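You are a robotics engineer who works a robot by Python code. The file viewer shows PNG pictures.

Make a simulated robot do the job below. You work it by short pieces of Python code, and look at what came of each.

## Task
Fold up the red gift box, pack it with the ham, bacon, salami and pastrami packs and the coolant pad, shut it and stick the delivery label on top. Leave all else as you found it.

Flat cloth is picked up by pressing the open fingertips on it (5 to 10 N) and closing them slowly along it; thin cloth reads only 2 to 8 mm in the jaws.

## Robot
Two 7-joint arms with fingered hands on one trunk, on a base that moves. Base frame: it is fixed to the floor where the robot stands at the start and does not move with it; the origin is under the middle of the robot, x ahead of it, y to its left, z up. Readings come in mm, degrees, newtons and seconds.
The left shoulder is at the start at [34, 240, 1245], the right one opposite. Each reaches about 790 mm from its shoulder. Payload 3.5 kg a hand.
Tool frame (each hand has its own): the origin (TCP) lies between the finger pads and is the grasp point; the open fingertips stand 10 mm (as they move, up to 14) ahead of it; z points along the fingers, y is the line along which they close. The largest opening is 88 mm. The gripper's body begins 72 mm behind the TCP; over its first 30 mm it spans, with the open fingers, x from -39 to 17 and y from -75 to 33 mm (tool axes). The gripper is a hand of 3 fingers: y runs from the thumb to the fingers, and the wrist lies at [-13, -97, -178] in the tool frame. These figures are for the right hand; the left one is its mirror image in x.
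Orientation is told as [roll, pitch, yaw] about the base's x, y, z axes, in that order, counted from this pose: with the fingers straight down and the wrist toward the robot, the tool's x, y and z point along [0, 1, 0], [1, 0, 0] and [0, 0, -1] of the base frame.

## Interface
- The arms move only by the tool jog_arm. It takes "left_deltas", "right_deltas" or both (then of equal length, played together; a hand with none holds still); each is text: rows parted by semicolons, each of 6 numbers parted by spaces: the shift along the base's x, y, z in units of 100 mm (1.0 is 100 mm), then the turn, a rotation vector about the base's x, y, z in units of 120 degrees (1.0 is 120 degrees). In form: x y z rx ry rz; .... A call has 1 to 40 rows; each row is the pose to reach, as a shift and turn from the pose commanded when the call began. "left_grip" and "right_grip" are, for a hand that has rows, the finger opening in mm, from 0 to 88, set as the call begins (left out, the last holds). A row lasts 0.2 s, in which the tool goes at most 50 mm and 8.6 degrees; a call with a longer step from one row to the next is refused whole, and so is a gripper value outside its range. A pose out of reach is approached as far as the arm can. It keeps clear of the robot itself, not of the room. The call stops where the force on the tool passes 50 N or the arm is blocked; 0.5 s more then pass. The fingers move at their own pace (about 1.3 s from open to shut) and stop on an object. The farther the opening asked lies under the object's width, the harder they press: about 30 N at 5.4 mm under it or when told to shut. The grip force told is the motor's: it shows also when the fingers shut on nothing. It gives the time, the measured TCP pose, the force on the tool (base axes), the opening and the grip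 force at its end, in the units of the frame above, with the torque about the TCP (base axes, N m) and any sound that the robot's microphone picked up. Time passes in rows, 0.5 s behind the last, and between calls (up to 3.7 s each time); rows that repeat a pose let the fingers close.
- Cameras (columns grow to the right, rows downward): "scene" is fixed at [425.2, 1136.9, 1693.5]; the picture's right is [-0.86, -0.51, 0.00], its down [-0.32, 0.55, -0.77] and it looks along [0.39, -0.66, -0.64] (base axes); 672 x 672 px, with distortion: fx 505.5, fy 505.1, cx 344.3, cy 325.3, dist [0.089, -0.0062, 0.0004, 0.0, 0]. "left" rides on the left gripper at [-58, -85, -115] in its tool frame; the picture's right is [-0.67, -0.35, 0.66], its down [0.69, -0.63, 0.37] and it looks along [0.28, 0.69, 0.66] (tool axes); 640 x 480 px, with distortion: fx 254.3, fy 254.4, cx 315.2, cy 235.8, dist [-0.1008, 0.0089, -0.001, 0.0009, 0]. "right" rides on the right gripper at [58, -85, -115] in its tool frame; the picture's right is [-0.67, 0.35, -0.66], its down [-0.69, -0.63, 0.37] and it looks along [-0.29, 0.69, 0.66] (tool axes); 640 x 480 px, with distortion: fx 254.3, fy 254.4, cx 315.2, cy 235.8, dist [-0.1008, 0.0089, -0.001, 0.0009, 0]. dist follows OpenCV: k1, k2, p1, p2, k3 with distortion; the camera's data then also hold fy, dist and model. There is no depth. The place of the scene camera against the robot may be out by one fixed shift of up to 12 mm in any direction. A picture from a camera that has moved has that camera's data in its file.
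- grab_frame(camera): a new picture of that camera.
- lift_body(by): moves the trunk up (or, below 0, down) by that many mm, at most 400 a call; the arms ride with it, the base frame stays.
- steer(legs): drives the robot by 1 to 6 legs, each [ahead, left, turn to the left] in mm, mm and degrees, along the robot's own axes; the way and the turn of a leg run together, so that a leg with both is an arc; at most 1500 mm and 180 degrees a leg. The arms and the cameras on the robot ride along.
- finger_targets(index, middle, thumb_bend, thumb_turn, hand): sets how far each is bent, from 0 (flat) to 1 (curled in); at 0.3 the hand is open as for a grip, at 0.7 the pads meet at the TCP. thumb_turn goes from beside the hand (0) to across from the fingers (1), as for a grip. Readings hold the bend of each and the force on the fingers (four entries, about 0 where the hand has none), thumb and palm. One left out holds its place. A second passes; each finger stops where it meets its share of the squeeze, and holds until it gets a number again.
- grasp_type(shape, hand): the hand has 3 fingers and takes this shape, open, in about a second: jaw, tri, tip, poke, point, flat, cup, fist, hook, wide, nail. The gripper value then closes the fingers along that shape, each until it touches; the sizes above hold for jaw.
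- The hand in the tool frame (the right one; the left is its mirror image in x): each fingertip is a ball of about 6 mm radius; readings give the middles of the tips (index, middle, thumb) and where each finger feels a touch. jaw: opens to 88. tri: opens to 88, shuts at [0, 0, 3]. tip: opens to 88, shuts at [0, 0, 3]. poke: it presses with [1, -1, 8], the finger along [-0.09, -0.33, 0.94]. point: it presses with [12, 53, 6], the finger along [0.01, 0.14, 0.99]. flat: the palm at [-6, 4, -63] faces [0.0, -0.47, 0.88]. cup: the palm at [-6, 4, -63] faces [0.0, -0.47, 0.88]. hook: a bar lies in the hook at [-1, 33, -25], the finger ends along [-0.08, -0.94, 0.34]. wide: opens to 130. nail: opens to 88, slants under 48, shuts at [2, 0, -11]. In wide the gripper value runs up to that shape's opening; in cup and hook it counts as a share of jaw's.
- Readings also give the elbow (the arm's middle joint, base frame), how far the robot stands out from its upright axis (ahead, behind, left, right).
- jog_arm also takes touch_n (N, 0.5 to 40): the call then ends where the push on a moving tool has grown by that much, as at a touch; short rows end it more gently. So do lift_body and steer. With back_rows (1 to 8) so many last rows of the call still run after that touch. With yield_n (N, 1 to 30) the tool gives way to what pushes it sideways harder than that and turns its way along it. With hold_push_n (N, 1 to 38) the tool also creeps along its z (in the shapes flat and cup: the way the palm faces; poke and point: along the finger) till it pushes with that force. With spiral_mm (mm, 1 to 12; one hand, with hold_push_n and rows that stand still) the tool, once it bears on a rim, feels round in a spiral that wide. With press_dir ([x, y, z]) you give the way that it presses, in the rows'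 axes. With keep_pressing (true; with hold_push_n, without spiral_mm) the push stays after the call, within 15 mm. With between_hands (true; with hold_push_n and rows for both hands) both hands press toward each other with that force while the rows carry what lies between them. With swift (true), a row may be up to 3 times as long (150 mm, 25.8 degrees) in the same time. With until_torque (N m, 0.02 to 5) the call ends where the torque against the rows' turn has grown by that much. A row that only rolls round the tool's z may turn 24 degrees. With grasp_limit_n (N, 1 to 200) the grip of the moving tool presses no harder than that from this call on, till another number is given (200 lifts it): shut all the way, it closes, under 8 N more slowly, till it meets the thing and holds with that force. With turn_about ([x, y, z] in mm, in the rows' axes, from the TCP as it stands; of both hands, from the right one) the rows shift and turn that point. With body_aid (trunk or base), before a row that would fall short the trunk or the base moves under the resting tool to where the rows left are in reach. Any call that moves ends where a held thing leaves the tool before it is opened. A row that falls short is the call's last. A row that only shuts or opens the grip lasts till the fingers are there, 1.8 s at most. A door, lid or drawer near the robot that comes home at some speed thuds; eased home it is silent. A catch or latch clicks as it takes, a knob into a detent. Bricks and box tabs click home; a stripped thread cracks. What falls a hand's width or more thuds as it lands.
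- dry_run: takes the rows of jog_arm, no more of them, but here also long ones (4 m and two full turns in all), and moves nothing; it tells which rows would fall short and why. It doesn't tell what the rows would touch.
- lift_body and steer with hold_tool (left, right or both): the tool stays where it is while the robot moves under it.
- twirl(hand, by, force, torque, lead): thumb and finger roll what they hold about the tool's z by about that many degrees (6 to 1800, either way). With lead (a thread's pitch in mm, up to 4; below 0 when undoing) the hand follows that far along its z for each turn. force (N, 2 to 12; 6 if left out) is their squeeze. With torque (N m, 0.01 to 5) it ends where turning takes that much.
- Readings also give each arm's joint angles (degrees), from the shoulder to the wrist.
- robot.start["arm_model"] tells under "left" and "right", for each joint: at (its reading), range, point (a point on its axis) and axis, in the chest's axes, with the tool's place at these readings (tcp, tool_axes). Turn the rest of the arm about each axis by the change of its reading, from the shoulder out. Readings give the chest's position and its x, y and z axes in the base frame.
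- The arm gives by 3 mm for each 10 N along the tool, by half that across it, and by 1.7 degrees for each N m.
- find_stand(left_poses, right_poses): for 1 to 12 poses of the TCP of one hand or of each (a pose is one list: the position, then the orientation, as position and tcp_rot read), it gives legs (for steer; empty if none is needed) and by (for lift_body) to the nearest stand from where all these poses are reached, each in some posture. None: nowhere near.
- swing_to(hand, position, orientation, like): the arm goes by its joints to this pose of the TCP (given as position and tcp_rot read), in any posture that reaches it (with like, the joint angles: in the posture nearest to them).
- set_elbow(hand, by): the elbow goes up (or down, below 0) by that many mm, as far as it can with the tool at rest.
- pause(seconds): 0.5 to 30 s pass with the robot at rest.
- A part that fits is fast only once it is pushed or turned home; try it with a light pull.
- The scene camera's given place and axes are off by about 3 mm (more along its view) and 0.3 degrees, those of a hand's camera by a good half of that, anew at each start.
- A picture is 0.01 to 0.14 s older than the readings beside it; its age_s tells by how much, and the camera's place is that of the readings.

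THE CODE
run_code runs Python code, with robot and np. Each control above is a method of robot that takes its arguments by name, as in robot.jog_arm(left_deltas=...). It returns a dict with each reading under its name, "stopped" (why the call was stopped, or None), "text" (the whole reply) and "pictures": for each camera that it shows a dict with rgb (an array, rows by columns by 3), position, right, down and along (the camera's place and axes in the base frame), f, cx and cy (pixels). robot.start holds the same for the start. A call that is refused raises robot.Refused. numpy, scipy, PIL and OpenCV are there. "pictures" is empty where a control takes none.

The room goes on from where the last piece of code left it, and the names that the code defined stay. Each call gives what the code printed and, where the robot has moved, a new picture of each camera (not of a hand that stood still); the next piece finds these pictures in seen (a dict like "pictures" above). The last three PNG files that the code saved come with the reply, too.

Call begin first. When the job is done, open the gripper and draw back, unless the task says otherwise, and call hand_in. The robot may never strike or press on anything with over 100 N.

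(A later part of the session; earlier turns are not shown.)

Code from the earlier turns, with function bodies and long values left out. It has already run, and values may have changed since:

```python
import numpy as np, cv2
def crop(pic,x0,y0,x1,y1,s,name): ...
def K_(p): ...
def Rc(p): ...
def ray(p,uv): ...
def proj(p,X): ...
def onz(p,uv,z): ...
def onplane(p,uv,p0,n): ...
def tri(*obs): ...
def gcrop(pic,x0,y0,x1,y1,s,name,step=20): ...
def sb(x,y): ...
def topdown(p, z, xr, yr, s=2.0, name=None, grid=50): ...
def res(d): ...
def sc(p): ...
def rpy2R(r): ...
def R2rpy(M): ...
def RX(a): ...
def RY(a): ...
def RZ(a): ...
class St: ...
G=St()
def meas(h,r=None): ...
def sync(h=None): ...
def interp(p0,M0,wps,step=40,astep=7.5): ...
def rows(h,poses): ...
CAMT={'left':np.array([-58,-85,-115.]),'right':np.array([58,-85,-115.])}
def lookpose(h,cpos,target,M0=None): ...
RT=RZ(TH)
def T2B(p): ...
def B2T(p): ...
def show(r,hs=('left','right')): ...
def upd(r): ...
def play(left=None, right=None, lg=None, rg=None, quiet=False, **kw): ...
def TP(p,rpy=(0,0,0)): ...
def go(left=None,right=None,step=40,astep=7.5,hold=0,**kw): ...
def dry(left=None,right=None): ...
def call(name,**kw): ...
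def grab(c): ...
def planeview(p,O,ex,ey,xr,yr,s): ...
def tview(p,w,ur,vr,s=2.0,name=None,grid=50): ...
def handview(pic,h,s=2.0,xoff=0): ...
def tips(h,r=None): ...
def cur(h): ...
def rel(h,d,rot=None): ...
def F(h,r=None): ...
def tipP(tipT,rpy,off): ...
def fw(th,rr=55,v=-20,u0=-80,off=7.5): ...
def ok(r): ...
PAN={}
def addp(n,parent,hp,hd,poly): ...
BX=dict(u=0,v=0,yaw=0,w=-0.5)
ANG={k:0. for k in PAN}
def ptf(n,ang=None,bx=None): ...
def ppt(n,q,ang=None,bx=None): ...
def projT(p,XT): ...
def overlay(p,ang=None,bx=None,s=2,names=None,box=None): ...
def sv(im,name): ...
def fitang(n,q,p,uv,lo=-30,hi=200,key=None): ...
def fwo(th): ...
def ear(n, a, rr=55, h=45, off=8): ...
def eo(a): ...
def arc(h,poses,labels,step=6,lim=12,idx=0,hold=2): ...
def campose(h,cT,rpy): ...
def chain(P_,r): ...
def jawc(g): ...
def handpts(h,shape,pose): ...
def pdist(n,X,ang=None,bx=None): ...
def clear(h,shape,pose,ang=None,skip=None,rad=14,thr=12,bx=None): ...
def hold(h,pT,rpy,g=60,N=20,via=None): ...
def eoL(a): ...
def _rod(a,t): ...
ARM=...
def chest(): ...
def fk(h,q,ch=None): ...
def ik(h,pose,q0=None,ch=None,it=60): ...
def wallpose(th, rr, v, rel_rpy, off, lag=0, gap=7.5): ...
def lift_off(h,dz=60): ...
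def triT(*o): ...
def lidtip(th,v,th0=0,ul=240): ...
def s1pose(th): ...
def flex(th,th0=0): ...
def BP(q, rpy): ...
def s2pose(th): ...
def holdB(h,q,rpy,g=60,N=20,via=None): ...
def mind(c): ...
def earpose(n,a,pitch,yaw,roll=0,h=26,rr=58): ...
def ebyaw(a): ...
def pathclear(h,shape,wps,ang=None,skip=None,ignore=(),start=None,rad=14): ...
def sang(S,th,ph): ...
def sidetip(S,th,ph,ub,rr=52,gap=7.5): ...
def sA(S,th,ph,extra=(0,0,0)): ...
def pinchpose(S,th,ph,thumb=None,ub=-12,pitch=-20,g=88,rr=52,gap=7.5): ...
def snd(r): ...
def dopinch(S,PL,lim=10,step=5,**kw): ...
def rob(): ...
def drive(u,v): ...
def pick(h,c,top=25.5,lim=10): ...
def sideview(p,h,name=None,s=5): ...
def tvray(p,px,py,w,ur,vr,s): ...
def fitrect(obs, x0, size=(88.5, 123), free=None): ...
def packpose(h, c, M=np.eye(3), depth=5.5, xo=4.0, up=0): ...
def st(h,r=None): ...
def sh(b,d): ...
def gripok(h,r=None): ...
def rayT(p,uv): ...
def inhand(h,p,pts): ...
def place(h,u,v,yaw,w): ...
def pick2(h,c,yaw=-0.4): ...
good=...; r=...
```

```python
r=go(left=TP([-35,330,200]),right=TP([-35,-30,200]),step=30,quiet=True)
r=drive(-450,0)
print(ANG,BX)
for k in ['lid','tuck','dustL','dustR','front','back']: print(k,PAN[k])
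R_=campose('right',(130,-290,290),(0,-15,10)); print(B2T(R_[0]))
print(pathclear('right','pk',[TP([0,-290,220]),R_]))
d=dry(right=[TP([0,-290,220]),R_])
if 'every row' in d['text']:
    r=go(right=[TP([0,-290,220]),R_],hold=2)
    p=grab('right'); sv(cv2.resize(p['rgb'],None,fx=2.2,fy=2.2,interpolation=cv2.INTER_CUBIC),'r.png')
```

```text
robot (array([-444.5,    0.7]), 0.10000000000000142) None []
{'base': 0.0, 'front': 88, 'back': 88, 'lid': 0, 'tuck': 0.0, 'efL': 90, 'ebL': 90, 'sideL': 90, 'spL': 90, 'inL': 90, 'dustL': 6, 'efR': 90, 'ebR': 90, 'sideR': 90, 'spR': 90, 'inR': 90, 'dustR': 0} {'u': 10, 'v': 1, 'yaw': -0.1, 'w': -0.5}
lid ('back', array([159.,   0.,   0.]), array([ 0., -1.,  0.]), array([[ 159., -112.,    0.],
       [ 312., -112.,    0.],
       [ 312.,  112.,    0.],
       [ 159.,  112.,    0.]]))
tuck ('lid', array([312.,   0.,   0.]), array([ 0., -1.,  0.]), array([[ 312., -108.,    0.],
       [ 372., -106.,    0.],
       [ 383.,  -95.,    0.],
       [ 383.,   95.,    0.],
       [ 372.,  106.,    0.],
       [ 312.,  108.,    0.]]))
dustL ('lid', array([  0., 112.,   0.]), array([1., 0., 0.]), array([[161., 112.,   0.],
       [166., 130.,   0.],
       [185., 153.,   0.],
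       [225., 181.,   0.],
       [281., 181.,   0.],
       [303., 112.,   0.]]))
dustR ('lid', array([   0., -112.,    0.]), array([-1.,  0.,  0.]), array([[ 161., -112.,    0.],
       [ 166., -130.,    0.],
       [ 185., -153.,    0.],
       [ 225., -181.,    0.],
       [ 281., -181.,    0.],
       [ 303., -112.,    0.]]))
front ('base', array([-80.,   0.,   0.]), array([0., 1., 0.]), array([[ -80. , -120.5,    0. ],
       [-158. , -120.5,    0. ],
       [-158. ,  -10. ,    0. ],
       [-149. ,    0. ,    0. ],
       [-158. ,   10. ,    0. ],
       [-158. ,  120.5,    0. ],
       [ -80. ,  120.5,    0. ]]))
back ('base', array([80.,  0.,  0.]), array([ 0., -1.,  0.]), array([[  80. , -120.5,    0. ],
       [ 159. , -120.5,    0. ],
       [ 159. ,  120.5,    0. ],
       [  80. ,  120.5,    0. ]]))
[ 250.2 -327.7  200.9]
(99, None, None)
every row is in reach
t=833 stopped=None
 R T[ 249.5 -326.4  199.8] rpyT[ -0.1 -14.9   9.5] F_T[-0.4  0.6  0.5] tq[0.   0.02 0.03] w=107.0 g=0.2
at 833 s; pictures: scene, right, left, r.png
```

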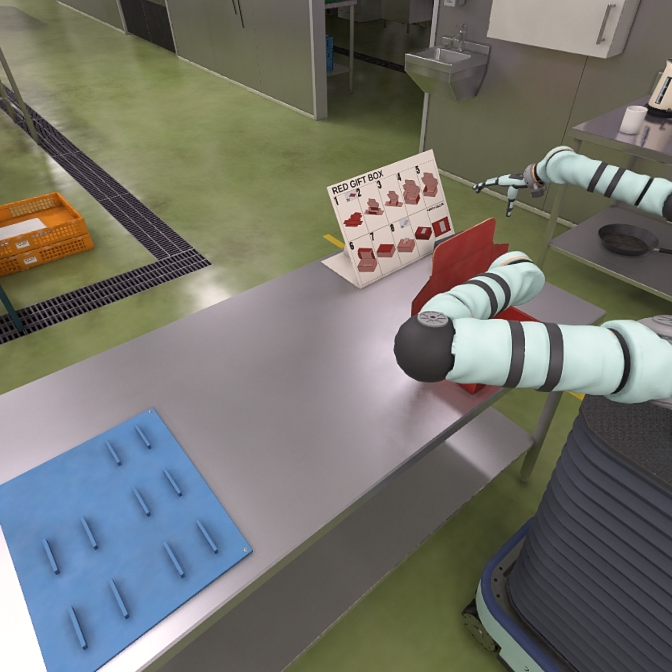

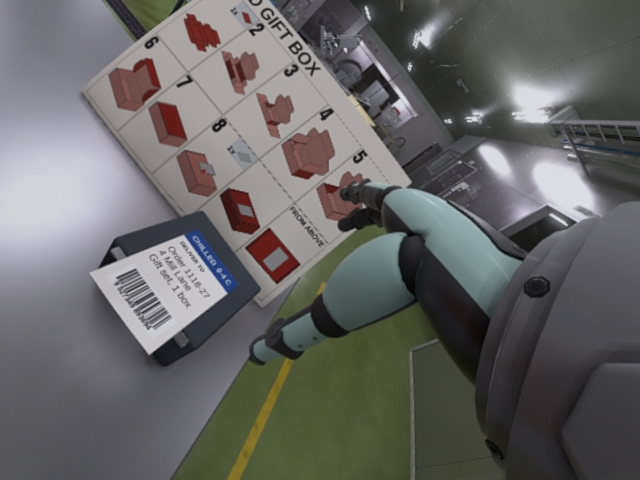

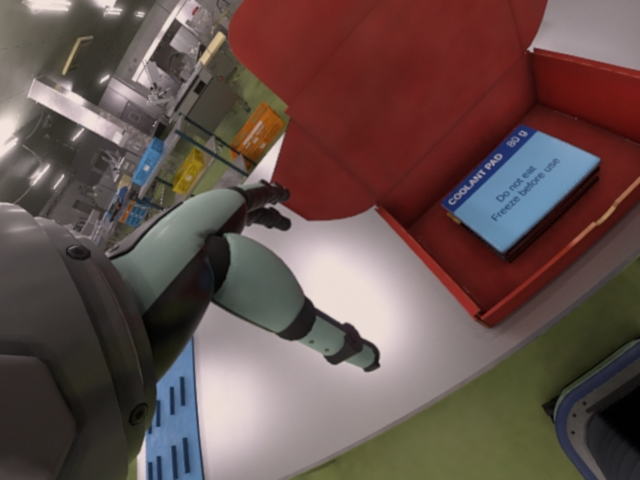

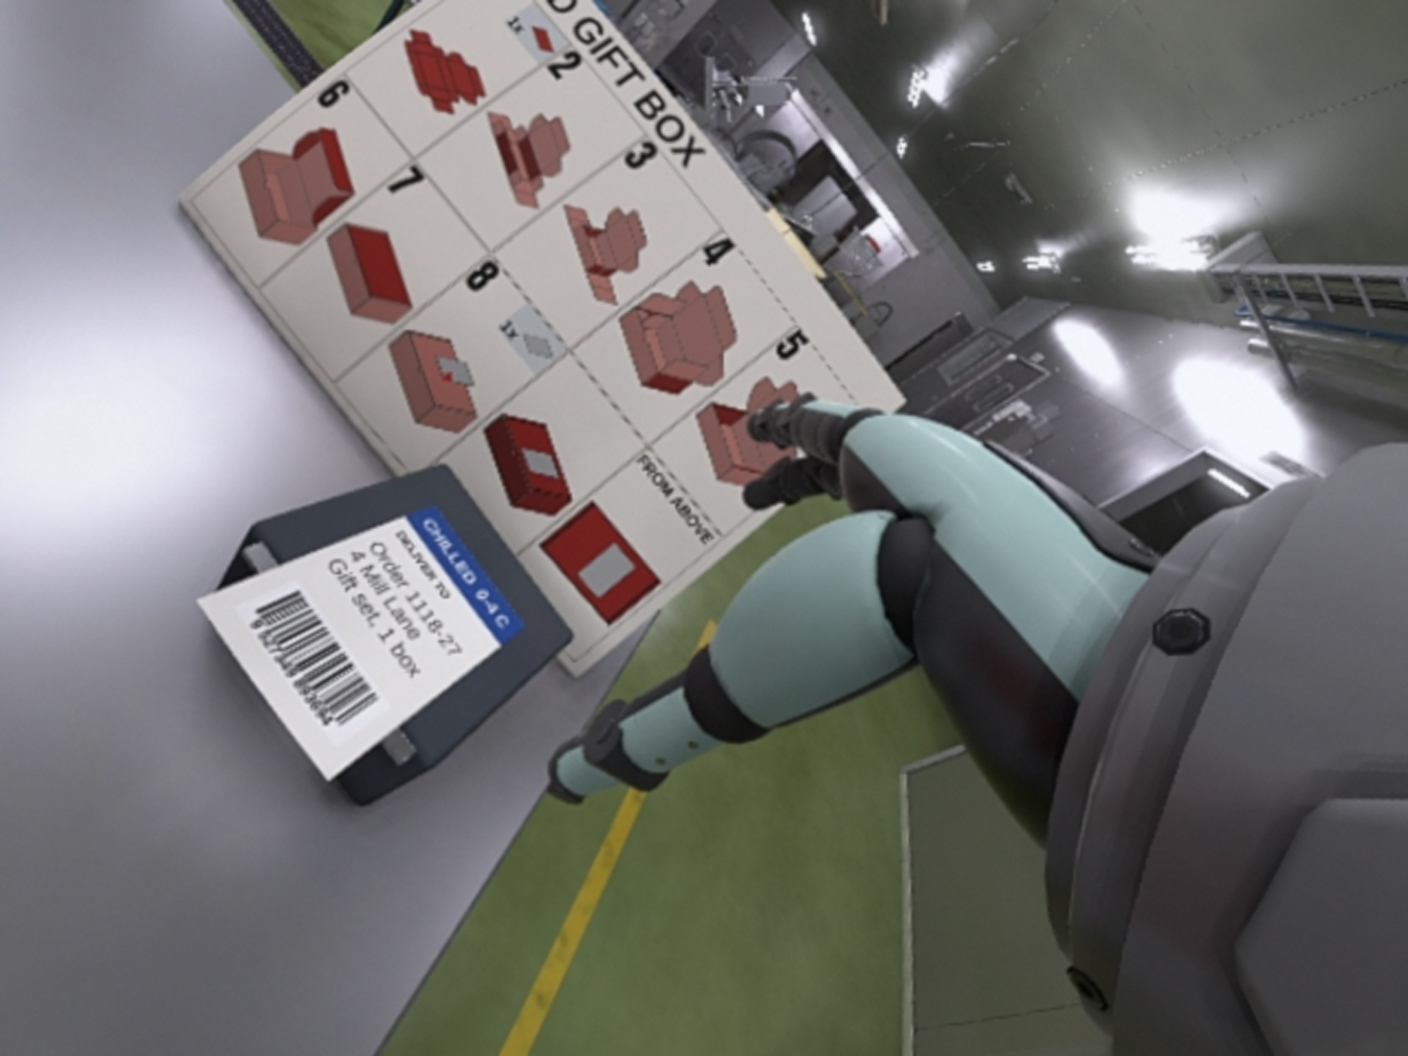

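```python
LP1=p
r=go(right=[TP([0,-290,220]),TP([-40,-200,200])],left=TP([-40,200,200]),quiet=True)
r=upd(robot.grasp_type(shape='jaw',hand='left')); r=upd(robot.grasp_type(shape='jaw',hand='right'))
r=drive(-500,0)
r=go(left=campose('left',(-170,170,300),(0,-25,-35)),right=campose('right',(-170,-170,300),(0,-25,35)),hold=2)
pl=grab('left'); pr=grab('right')
sv(overlay(pl,s=2),'l.png'); sv(overlay(pr,s=2),'r.png')
```

```text
robot (array([-501.4,   -3.9]), 0.1999999999999993) None []
t=842 stopped=None
 L T[-31.9 146.5 231. ] rpyT[  0.3 -25.1 -35.2] F_T[-1.  -0.4  0.1] tq[0. 0. 0.] w=82.2 g=0.1
 R T[ -31.  -144.3  232.2] rpyT[ -0.2 -24.8  35. ] F_T[0.6 0.6 1.1] tq[-0.02 -0.01 -0.05] w=79.6 g=0.0
at 842 s; pictures: scene, right, left, l.png, r.png
```

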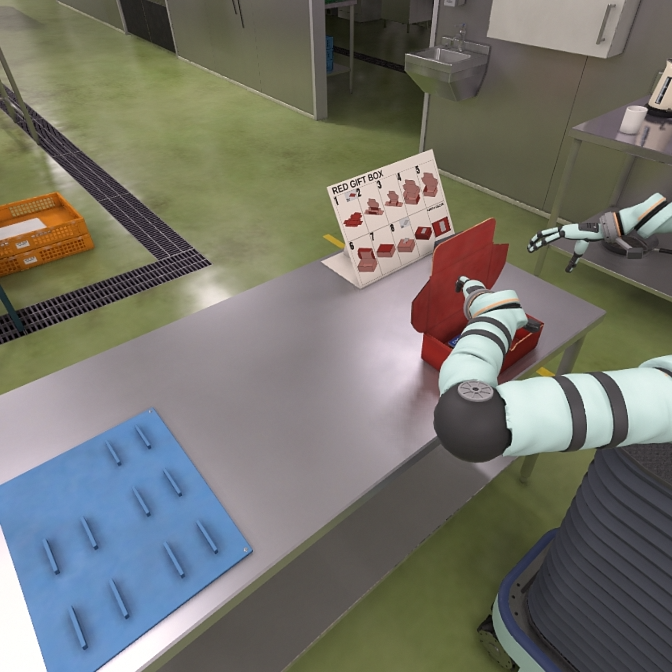

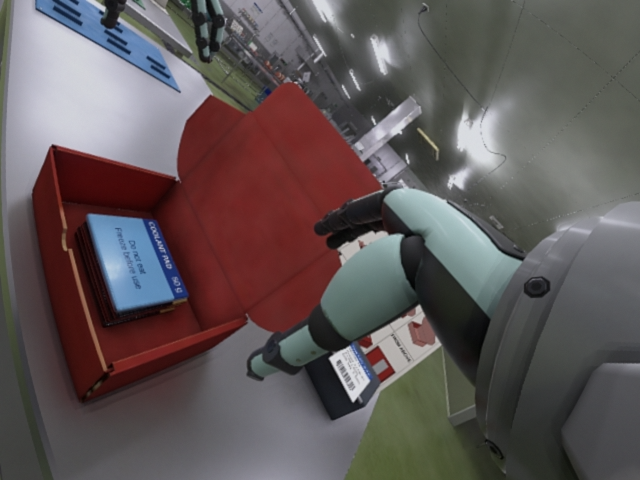

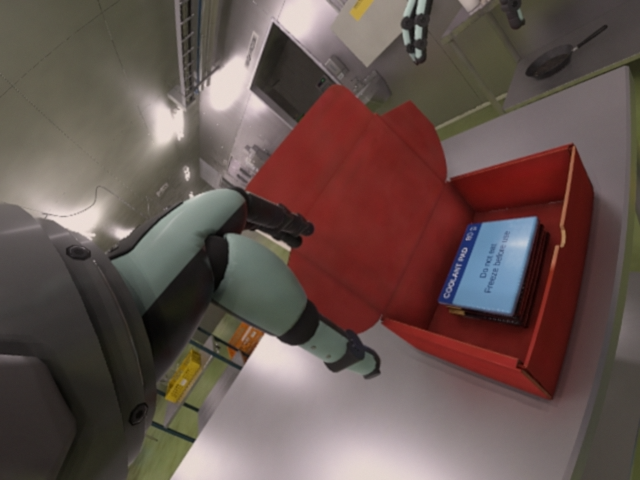

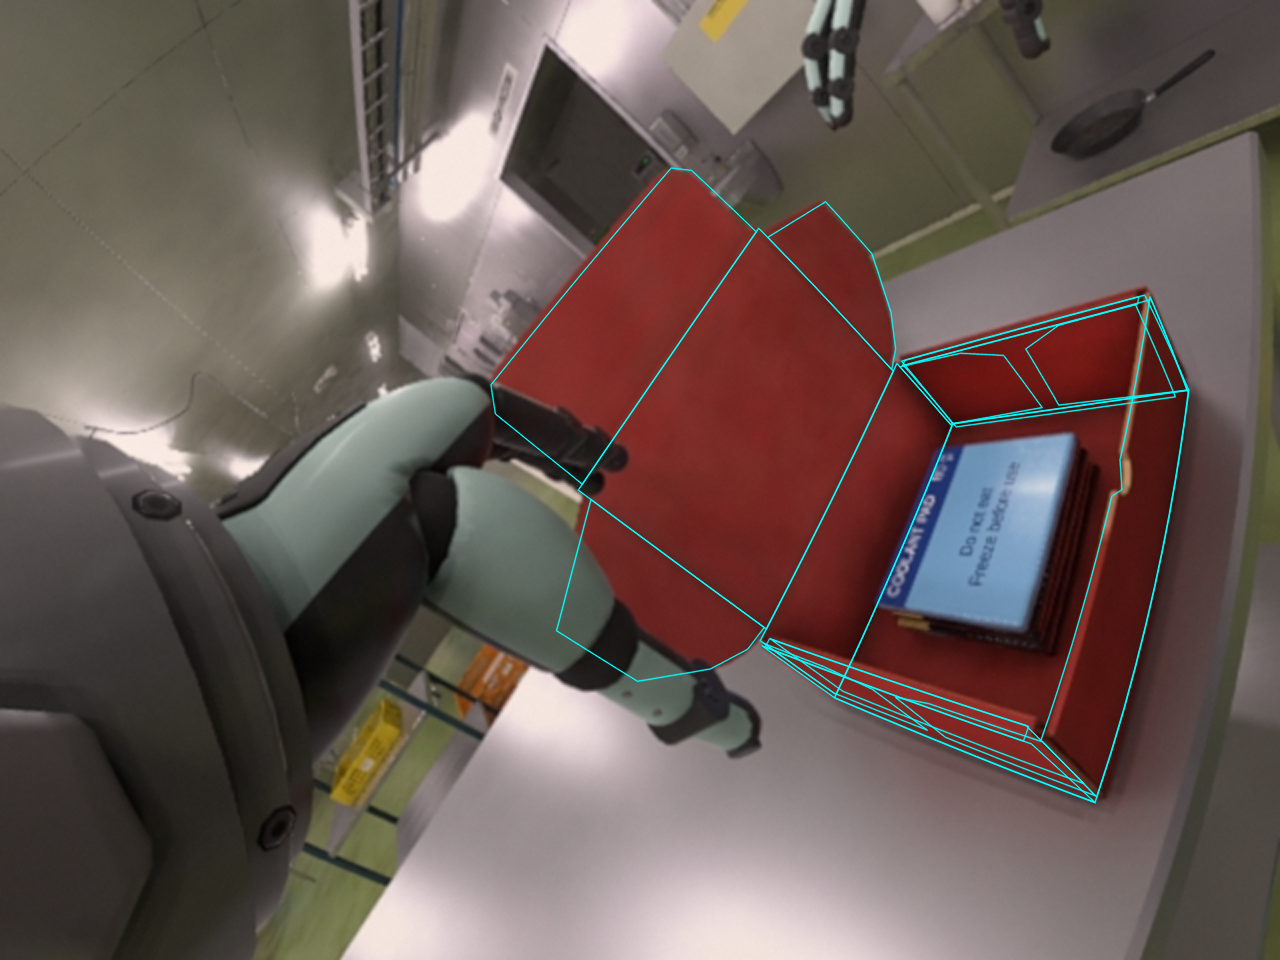

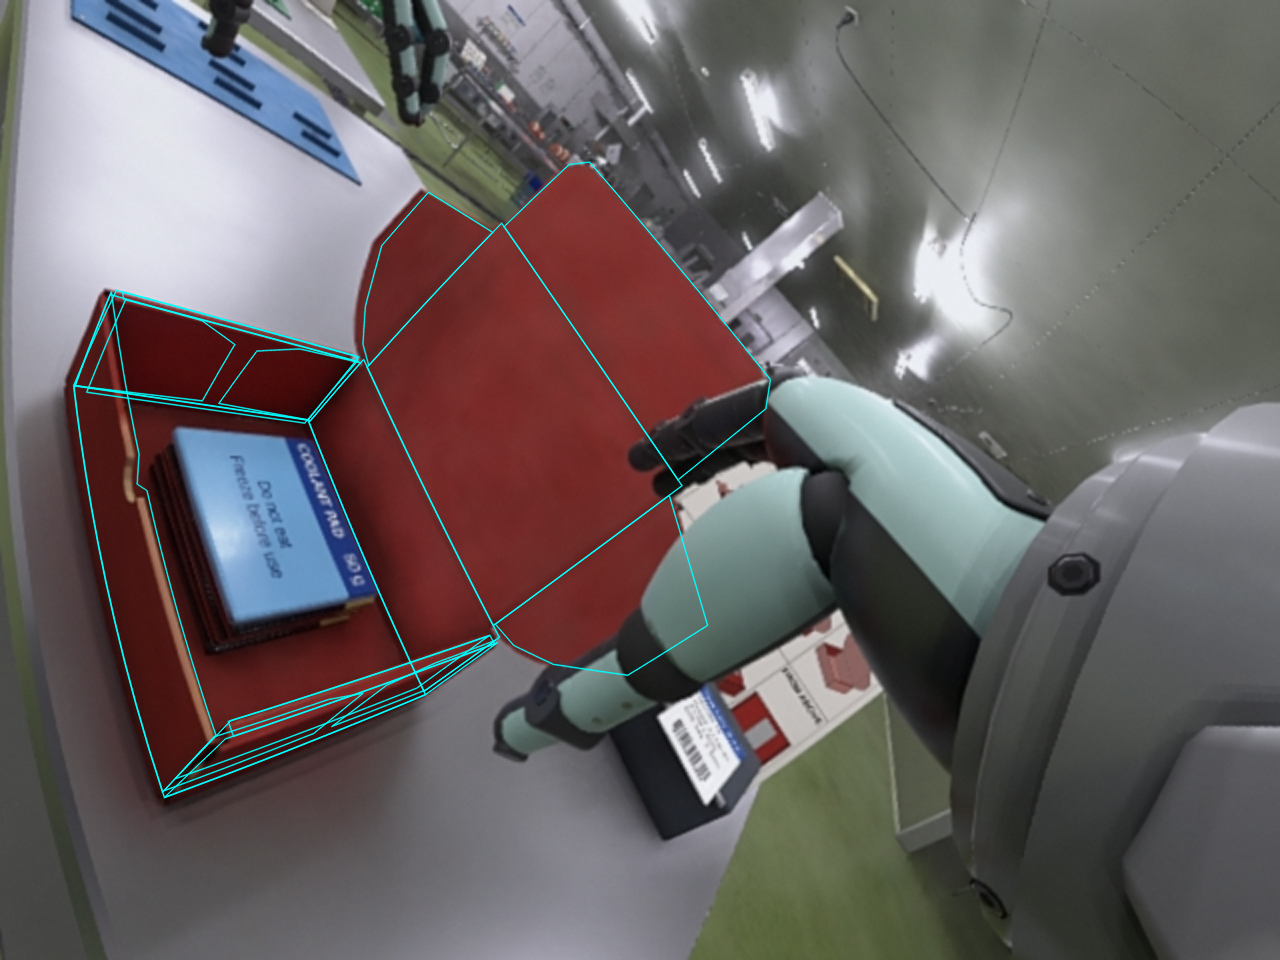

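```python
def A_(**k): a=dict(ANG); a.update(k); return a
def mk(p,y,z):
    z=np.array(z,float);z/=np.linalg.norm(z);y=np.array(y,float);y-=z*(y@z);y/=np.linalg.norm(y)
    return TP(p,np.column_stack([np.cross(y,z),y,z]))
def flappose(h,th,psi,s=100,d=45,beta=20,back=0,lid=None):
    sg=1 if h=='left' else -1; n='dustL' if sg>0 else 'dustR'
    a=A_(**{n:th}); 
    if lid is not None: a['lid']=lid
    P=ppt(n,[159+s,sg*(112+d)],a)
    Rm,_=ptf(n,A_(**{n:psi,'lid':a['lid']}))
    ed=Rm@[0,sg,0]; es=Rm@[1,0,0]; nout=-Rm@[0,0,1]
    z=-ed*np.cos(np.radians(beta))-es*np.sin(np.radians(beta))
    return mk(P-(3+back)*z,nout,z)
PLAN=[(3,8),(15,24),(30,38),(45,48),(60,56),(75,64),(88,70),(98,76)]
for h in ('left','right'):
    q=None
    for th,ps in PLAN:
        P=flappose(h,th,ps); q,e,el,wr=ik(h,P,q)
        cam=B2T(P[0]+P[1]@CAMT[h])
        print(h,th,B2T(P[0]),R2rpy(RT.T@P[1]),'e%.1f'%e,'q',q.round(),'el',el.round(),'wr',wr.round(),'cam',cam.round(),clear(h,3,P,A_(dustL=th,dustR=th),skip=[[0,0,3]],rad=45,thr=20))
print(ARM['left']['rg'])
dry(left=[flappose('left',3,8,back=50)]+[flappose('left',*x) for x in PLAN],right=[flappose('right',3,8,back=50)]+[flappose('right',*x) for x in PLAN])
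```

```text
left 3 [ 93.8 160.6 179.5] [-69.7   2.    7.9] e0.5 q [ 69.  62. -90.  84.  58.  16.  98.] el [-238.  445.  377.] wr [-24. 317. 233.] cam [  1. 236. 277.] {'dustL': (12, (6, 16, -40))}
left 15 [ 83.8 158.9 179.9] [-69.2   1.8  23.9] e0.1 q [ 28.  42. -27.  98.  43. -32. 101.] el [-320.  419.  209.] wr [-73. 276. 234.] cam [-26. 205. 278.] {'dustL': (11, (6, 16, -40))}
left 30 [ 72.3 154.1 180.3] [-68.8   1.6  37.9] e0.0 q [ 21.  26. -17. 107.  21. -50. 115.] el [-351.  356.  150.] wr [-108.  230.  236.] cam [-46. 171. 278.] {'dustL': (11, (6, 16, -40))}
left 45 [ 62.6 146.6 180.6] [-68.5   1.3  47.9] e0.3 q [ 17.  15. -15. 111.   7. -60. 121.] el [-368.  303.  126.] wr [-128.  190.  236.] cam [-56. 143. 279.] {'dustL': (13, (6, 16, -40))}
left 60 [ 55.2 137.  180.9] [-68.3   1.1  55.9] e0.1 q [ 16.   6. -16. 111.  -6. -66. 126.] el [-378.  257.  116.] wr [-139.  153.  237.] cam [-62. 116. 279.] {'dustL': (14, (3, -27, -37))}
left 75 [ 50.5 125.8 181. ] [-68.2   0.9  63.9] e0.1 q [ 15.  -2. -17. 110. -19. -70. 132.] el [-385.  214.  115.] wr [-144.  114.  237.] cam [-63.  88. 279.] {'dustL': (12, (3, -27, -37))}
left 88 [ 48.9 115.5 181.1] [-68.1   0.7  69.9] e0.0 q [ 16.  -8. -18. 107. -29. -73. 137.] el [-386.  184.  119.] wr [-144.   83.  237.] cam [-60.  66. 279.] {'dustL': (10, (3, -27, -37))}
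left 98 [ 49.2 107.4 181.1] [-68.1   0.5  75.9] e0.0 q [ 17. -13. -18. 103. -37. -76. 143.] el [-383.  158.  126.] wr [-139.   55.  237.] cam [-54.  46. 279.] {'dustL': (9, (3, -27, -37))}
right 3 [  93.3 -158.9  179.5] [69.7  2.  -8.1] e0.3 q [ 39.  49. -38.  84. 106. -24.  42.] el [-286. -434.  256.] wr [ -25. -315.  233.] cam [   0. -234.  277.] {'dustR': (12, (6, 16, -40))}
right 15 [  83.2 -157.2  179.9] [ 69.2   1.8 -24.1] e0.0 q [ 27.  39. -24.  98.  45. -35.  97.] el [-325. -408.  196.] wr [ -73. -274.  234.] cam [ -27. -203.  278.] {'dustR': (11, (6, 16, -40))}
right 30 [  71.8 -152.3  180.3] [ 68.8   1.6 -38.1] e0.1 q [ 20.  23. -15. 107.  22. -51. 111.] el [-355. -341.  142.] wr [-108. -227.  236.] cam [ -46. -169.  278.] {'dustR': (11, (6, 16, -40))}
right 45 [  62.1 -144.8  180.6] [ 68.5   1.3 -48.1] e0.2 q [ 17.  11. -13. 111.   6. -60. 117.] el [-373. -286.  121.] wr [-128. -187.  236.] cam [ -57. -140.  279.] {'dustR': (13, (6, 16, -40))}
right 60 [  54.8 -135.2  180.9] [ 68.3   1.1 -56.1] e0.1 q [ 15.   2. -14. 111.  -7. -64. 122.] el [-384. -240.  114.] wr [-140. -150.  237.] cam [ -63. -114.  279.] {'dustR': (14, (3, -27, -37))}
right 75 [  50.1 -124.   181. ] [ 68.2   0.9 -64.1] e0.1 q [ 14.  -6. -15. 109. -21. -67. 128.] el [-391. -197.  115.] wr [-145. -112.  237.] cam [-63. -86. 279.] {'dustR': (12, (3, -27, -37))}
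right 88 [  48.5 -113.6  181.1] [ 68.1   0.7 -70.1] e0.0 q [ 15. -12. -16. 106. -32. -70. 134.] el [-392. -167.  121.] wr [-144.  -81.  237.] cam [-60. -64. 279.] {'dustR': (10, (3, -27, -37))}
right 98 [  48.8 -105.5  181.1] [ 68.1   0.5 -76.1] e0.0 q [ 16. -16. -16. 102. -41. -73. 141.] el [-390. -142.  129.] wr [-139.  -53.  237.] cam [-54. -44. 279.] {'dustR': (9, (3, -27, -37))}
[[ -66.  170.]
 [ -23.  147.]
 [-147.  147.]
 [   2.  144.]
 [-164.  164.]
 [-164.  164.]
 [-172.  172.]]
every row is in reach
at 844 s; pictures: scene
```

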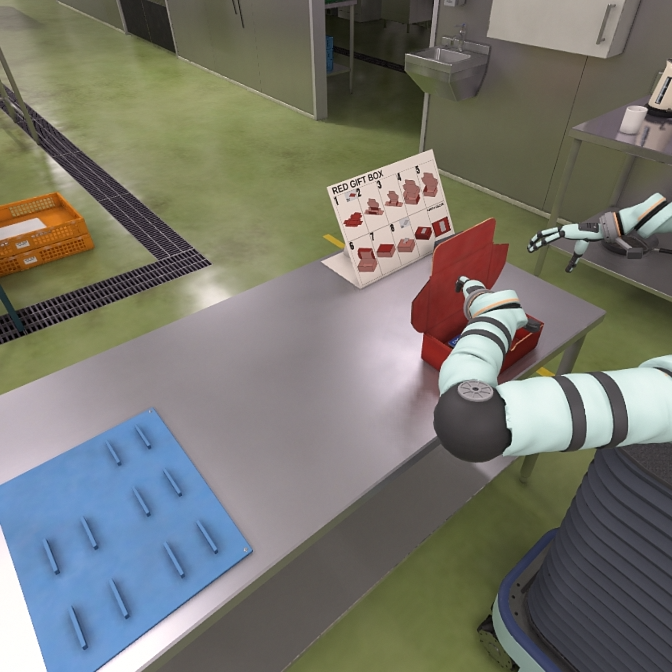

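```python
th0={'left':5,'right':0}
W={h:[flappose(h,th0[h],8,back=100),flappose(h,th0[h],8,back=50)] for h in ('left','right')}
W['left']=[TP([-20,260,230],(-30,-15,-20))]+W['left']; W['right']=[TP([-20,-260,230],(30,-15,20))]+W['right']
for h in W: print(pathclear(h,44,W[h]))
d=dry(**W)
if 'every row' in d['text']:
    r=go(**W,lg=44,rg=44,hold=2)
    pl=grab('left'); pr=grab('right')
    sv(np.hstack([overlay(pl,s=2,box=(160,60,560,460)),overlay(pr,s=2,box=(80,60,480,460))]),'lr.png')
```

```text
(99, None, None)
(99, None, None)
every row is in reach
t=851 stopped=None
 L T[ 88.3 209.1 196.3] rpyT[-69.6   2.1   8. ] F_T[-0.3 -0.5 -0.5] tq[-0.01 -0.01 -0.01] w=42.9 g=0.2
 R T[  93.  -204.1  197. ] rpyT[69.6  2.1 -8.1] F_T[-0.5  0.6  0.4] tq[-0.02  0.    0.01] w=43.7 g=0.0
at 851 s; pictures: scene, right, left, lr.png
```

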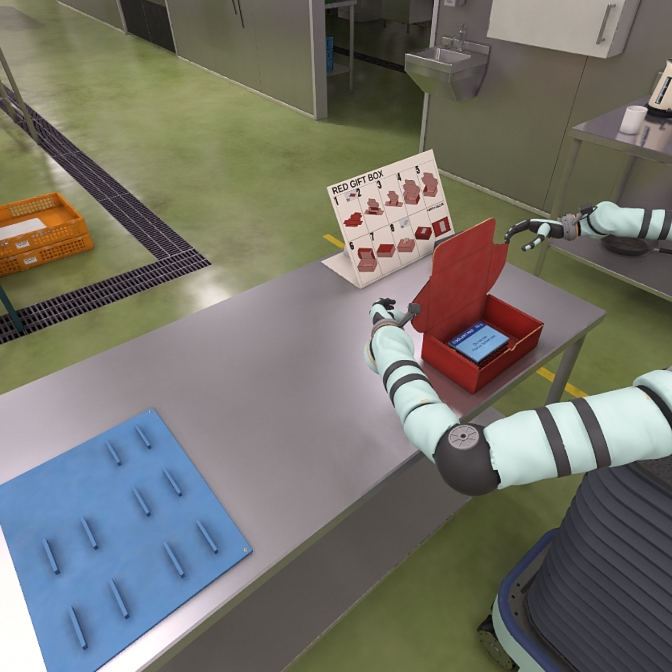

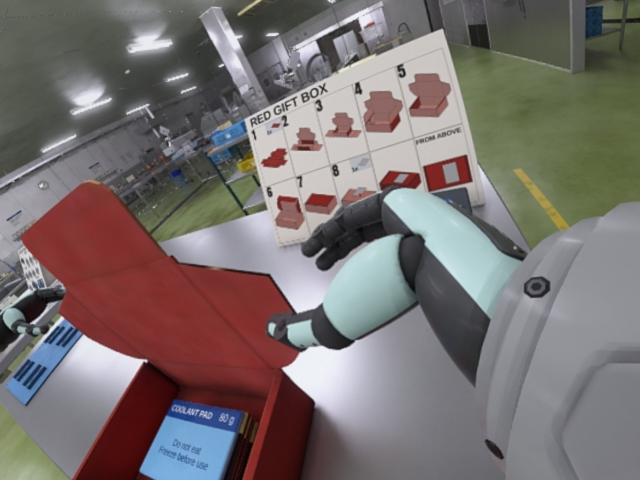

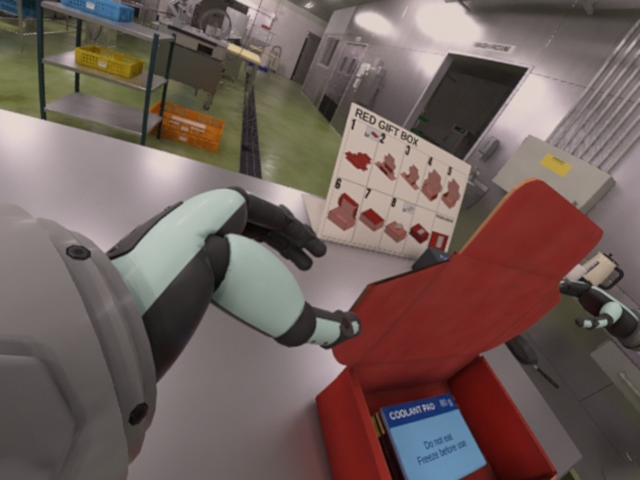

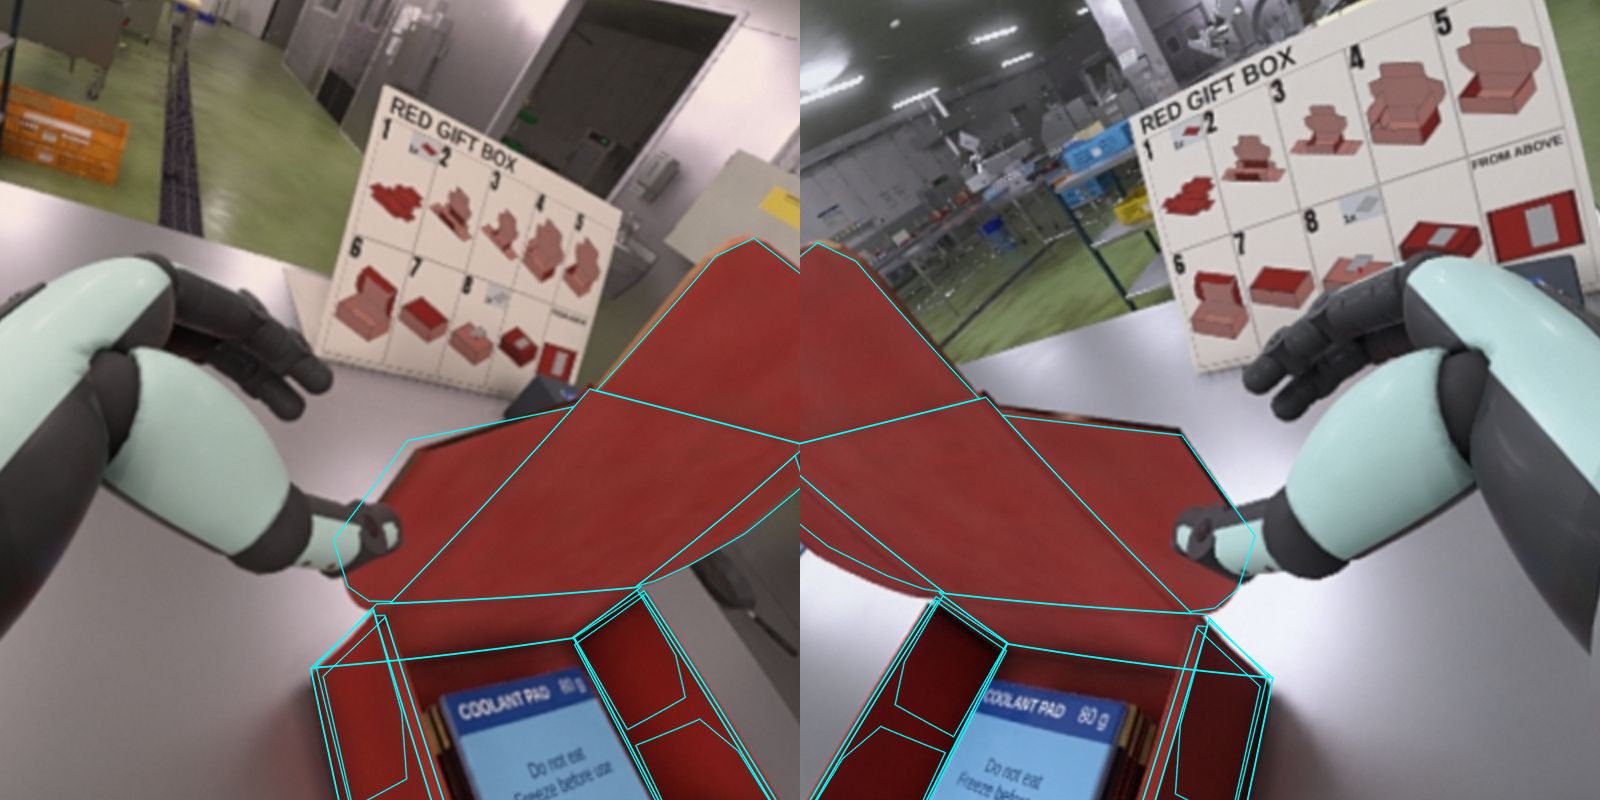

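```python
th0={'left':10,'right':1}
r=go(left=flappose('left',10,12),right=flappose('right',1,8),step=10,touch_n=3,hold=1)
if ok(r):
    r=go(left=G.cmd['left'],right=G.cmd['right'],lg=0,rg=0,hold=7,grasp_limit_n=15)
    st('left',r); st('right',r)
```

```text
t=853 stopped=None
 L T[ 89.6 159.4 179.9] rpyT[-69.5   2.1  12. ] F_T[-0.2 -0.4 -0.1] tq[ 0.02 -0.02  0.01] w=42.9 g=0.2
 R T[  96.9 -158.3  179.5] rpyT[69.6  2.1 -8.1] F_T[-0.7  0.4 -0.8] tq[-0.01 -0.    0.01] w=43.7 g=0.0
t=857 stopped=None
 L T[ 89.6 159.1 180. ] rpyT[-69.5   2.1  12. ] F_T[ 0.5 -1.5  1.4] tq[-0.01 -0.04  0.  ] w=0.0 g=15.3
 R T[  97.1 -157.5  180.1] rpyT[69.6  2.1 -7.9] F_T[-0.3  0.9  0.2] tq[ 0.01 -0.01  0.  ] w=0.1 g=15.3
  | left_touch: [[-4.0, 0.4, 2.7], [9.0, -0.4, 1.9], [-0.5, -3.1, 2.3]]
  | right_touch: [[4.2, -0.7, 2.5], [-9.8, 0.0, 3.2], [0.0, -3.7, 2.7]]
  tips [[-3.5, 3.0, 3.7], [9.4, 3.8, 3.1], [0.3, -7.0, 1.9]] bend [0.7, 0.71, 0.69, 1.0] ff [10.1, 4.0, 0.0, 0.0, 14.1, 0.0] touch [[-4.0, 0.4, 2.7], [9.0, -0.4, 1.9], [-0.5, -3.1, 2.3]] []
  tips [[3.8, 2.3, 3.3], [-8.9, 3.0, 3.2], [-0.1, -6.5, 1.7]] bend [0.7, 0.71, 0.69, 1.0] ff [9.2, 5.5, 0.0, 0.0, 14.3, 0.1] touch [[4.2, -0.7, 2.5], [-9.8, 0.0, 3.2], [0.0, -3.7, 2.7]] []
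at 857 s; pictures: scene, right, left
```

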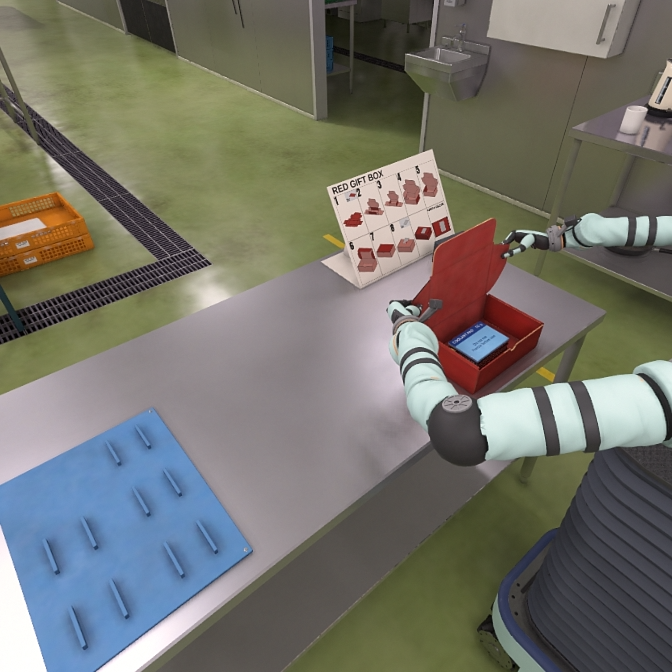

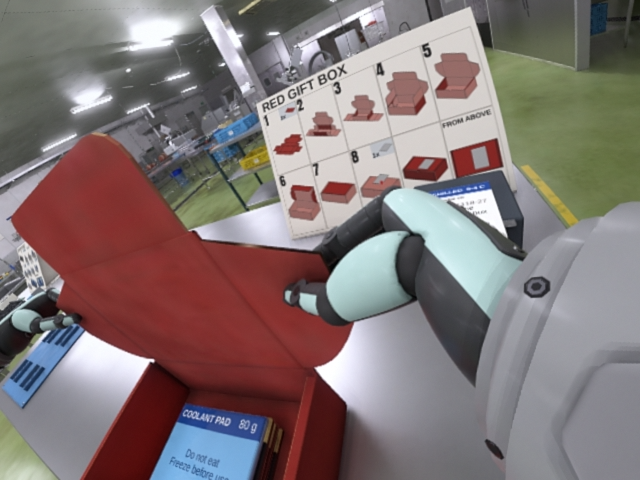

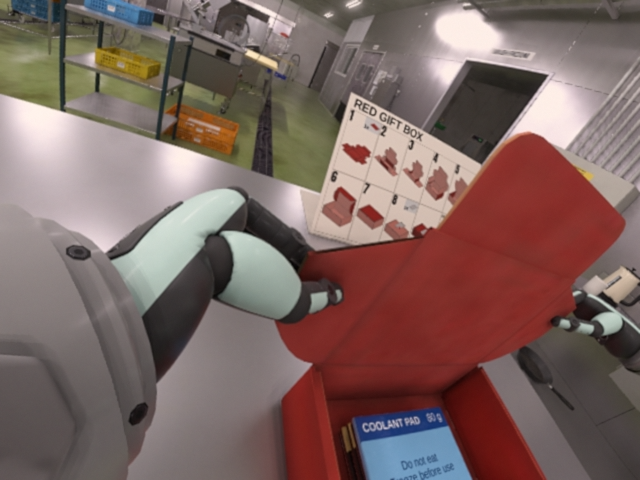

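```python
def both(seq,f,lim=16,step=5,astep=4):
    for x in seq:
        r=go(left=f('left',*x),right=f('right',*x),step=step,astep=astep,hold=1,quiet=True)
        print(x,'FL',F('left',r),'FR',F('right',r),'w',r['left_width'],r['right_width'],r['stopped'] or '',snd(r))
        if not ok(r) or max(np.linalg.norm(F('left',r)),np.linalg.norm(F('right',r)))>lim: print('ABORT'); return False
    return True
print(both([(14,24),(24,35),(34,43),(45,50)],flappose))
pl=grab('left'); pr=grab('right'); a=A_(dustL=45,dustR=45)
sv(np.hstack([overlay(pl,a,s=2,box=(200,40,640,480)),overlay(pr,a,s=2,box=(0,40,440,480))]),'lr.png')
```

```text
(14, 24) FL [-0.7 -0.1  2.4] FR [0.7 0.2 0.7] w 0.0 0.1  []
(24, 35) FL [-0.6  3.7  1.3] FR [ 0.4 -2.8  1. ] w 0.0 0.1  []
(34, 43) FL [-0.7  3.9  2.7] FR [-0.8 -5.2  0.3] w 0.0 0.1  []
(45, 50) FL [-0.4  3.3  0.8] FR [-0.7 -5.5  2.2] w 0.0 0.1  []
True
at 861 s; pictures: scene, right, left, lr.png
```

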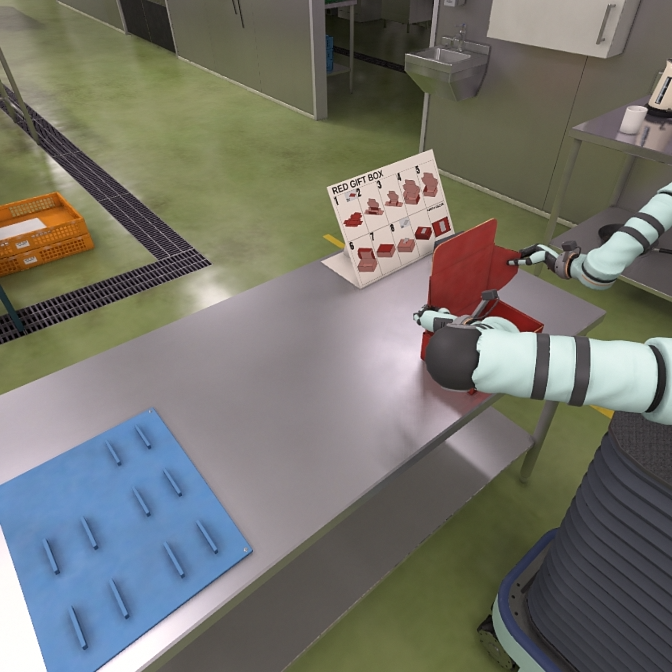

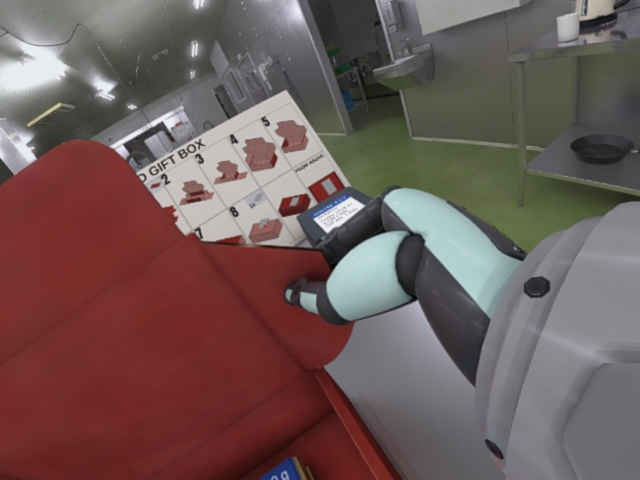

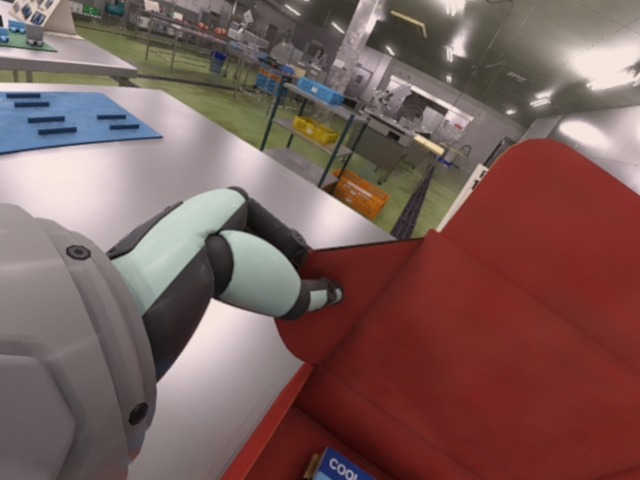

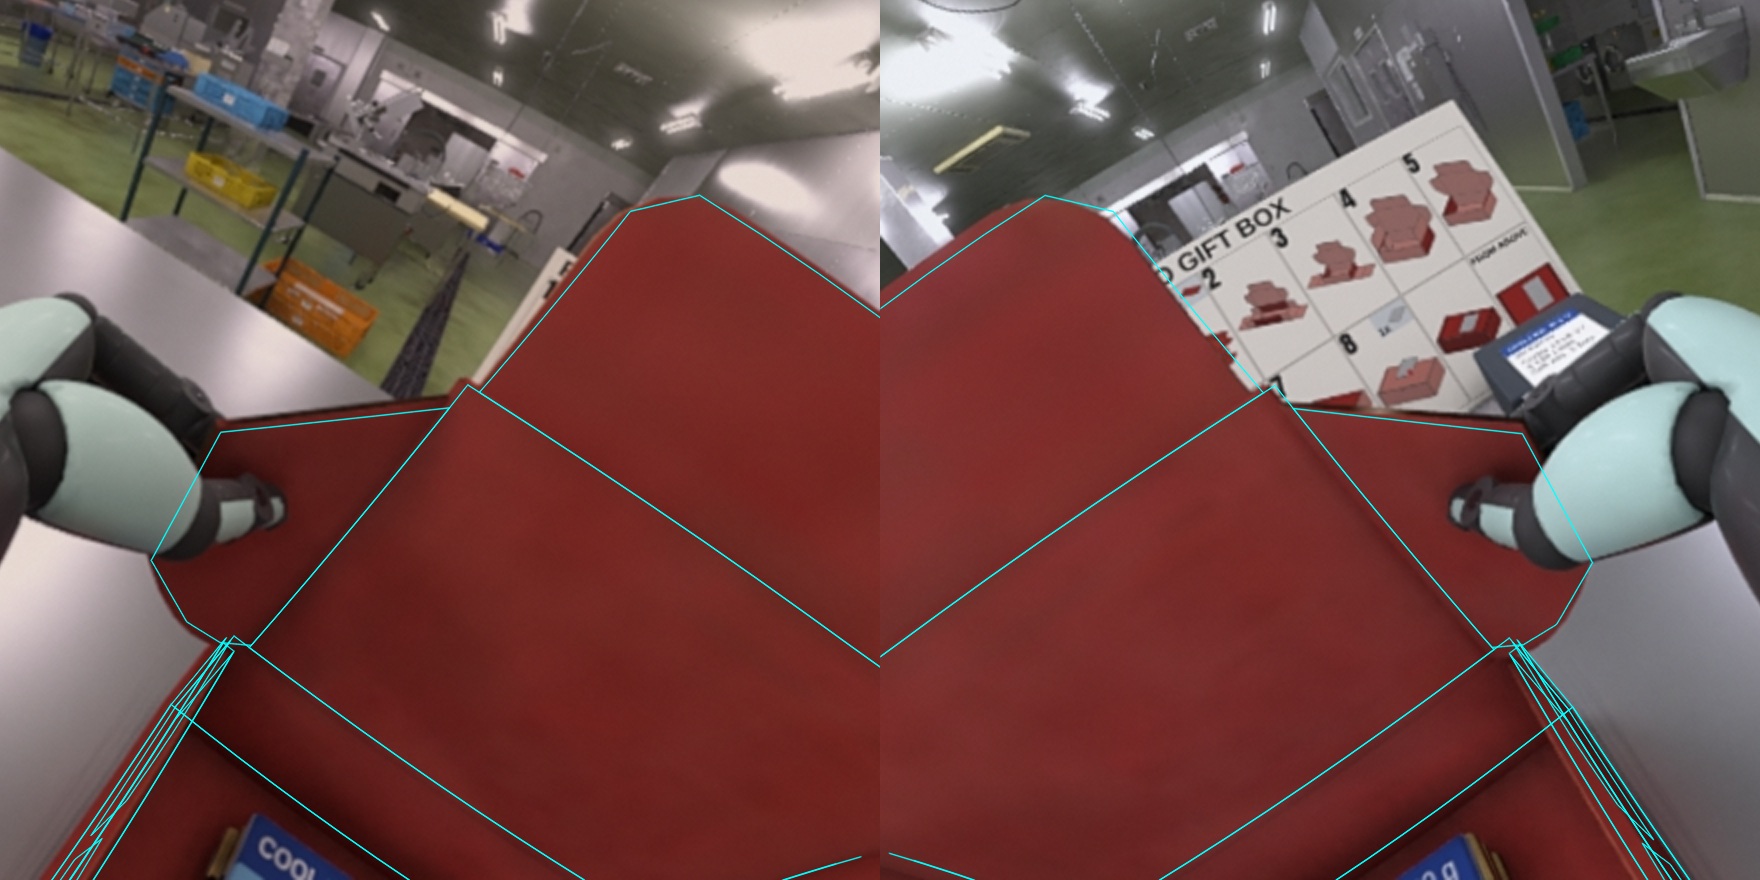

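```python
print(both([(58,56),(70,62),(82,67),(94,71)],flappose))
pl=grab('left'); pr=grab('right'); a=A_(dustL=96,dustR=96)
sv(np.hstack([overlay(pl,a,s=2,box=(200,40,640,480)),overlay(pr,a,s=2,box=(0,40,440,480))]),'lr.png')
def entry(h,phi,beta): return flappose(h,94,71,beta=beta,lid=phi+2)
ENT=[(8,27),(16,35),(24,42),(32,49),(40,56),(47,62),(53,68)]
for h in ('left',):
    q=None
    for phi,be in ENT:
        P=entry(h,phi,be); q,e,el,wr=ik(h,P,q)
        cam=B2T(P[0]+P[1]@CAMT[h])
        print(h,phi,B2T(P[0]),'e%.1f'%e,'el',el.round(),'wr',wr.round(),'cam',cam.round(),clear(h,3,P,A_(dustL=94,dustR=94,lid=phi+2),skip=[[0,0,3]],rad=0,thr=22))
d=dry(left=[entry('left',*x) for x in ENT],right=[entry('right',*x) for x in ENT])
```

```text
(58, 56) FL [0.5 3.1 1.2] FR [-0.7 -5.1  2.1] w 0.0 0.1  []
(70, 62) FL [0.8 3.7 0. ] FR [-1.4 -4.6  3.7] w 0.0 0.1  []
(82, 67) FL [ 0.   5.  -0.6] FR [-1.9 -5.2  4.8] w 0.0 0.1  []
(94, 71) FL [-0.4  8.6  0.1] FR [-0.2 -7.6  3.7] w 0.0 0.1  []
True
left 8 [ 31.9 110.7 172.2] e0.0 el [-162.  312.  375.] wr [-163.   73.  215.] cam [-81.  55. 261.] {'dustL': (-2, (5, 7, 2))}
left 16 [ 19.5 110.6 163.2] e0.0 el [-159.  298.  375.] wr [-175.   69.  203.] cam [-94.  50. 249.] {'dustL': (-2, (5, 7, 2))}
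left 24 [  8.5 110.6 152.5] e0.0 el [-156.  280.  373.] wr [-186.   65.  186.] cam [-106.   46.  233.] {'dustL': (-2, (5, 7, 2))}
left 32 [ -0.9 110.5 140.4] e0.0 el [-154.  260.  369.] wr [-196.   60.  167.] cam [-116.   41.  216.] {'dustL': (-2, (5, 7, 2))}
left 40 [ -8.5 110.4 127.1] e0.0 el [-154.  240.  362.] wr [-203.   55.  148.] cam [-124.   36.  197.] {'dustL': (-2, (5, 7, 2))}
left 47 [-13.6 110.4 114.7] e0.0 el [-156.  222.  354.] wr [-207.   50.  129.] cam [-129.   31.  180.] {'dustL': (-2, (5, 7, 2))}
left 53 [-16.8 110.3 103.6] e0.0 el [-159.  211.  345.] wr [-208.   44.  116.] cam [-130.   27.  167.] {'front': (21, (3, -27, -40)), 'efL': (16, (-9, 7, 3)), 'sideL': (12, (-9, 7, 3)), 'spL': (11, (-9, 7, 3)), 'inL': (11, (-9, 7, 3)), 'dustL': (-2, (5, 7, 2))}
every row is in reach
at 865 s; pictures: scene, right, left, lr.png
```

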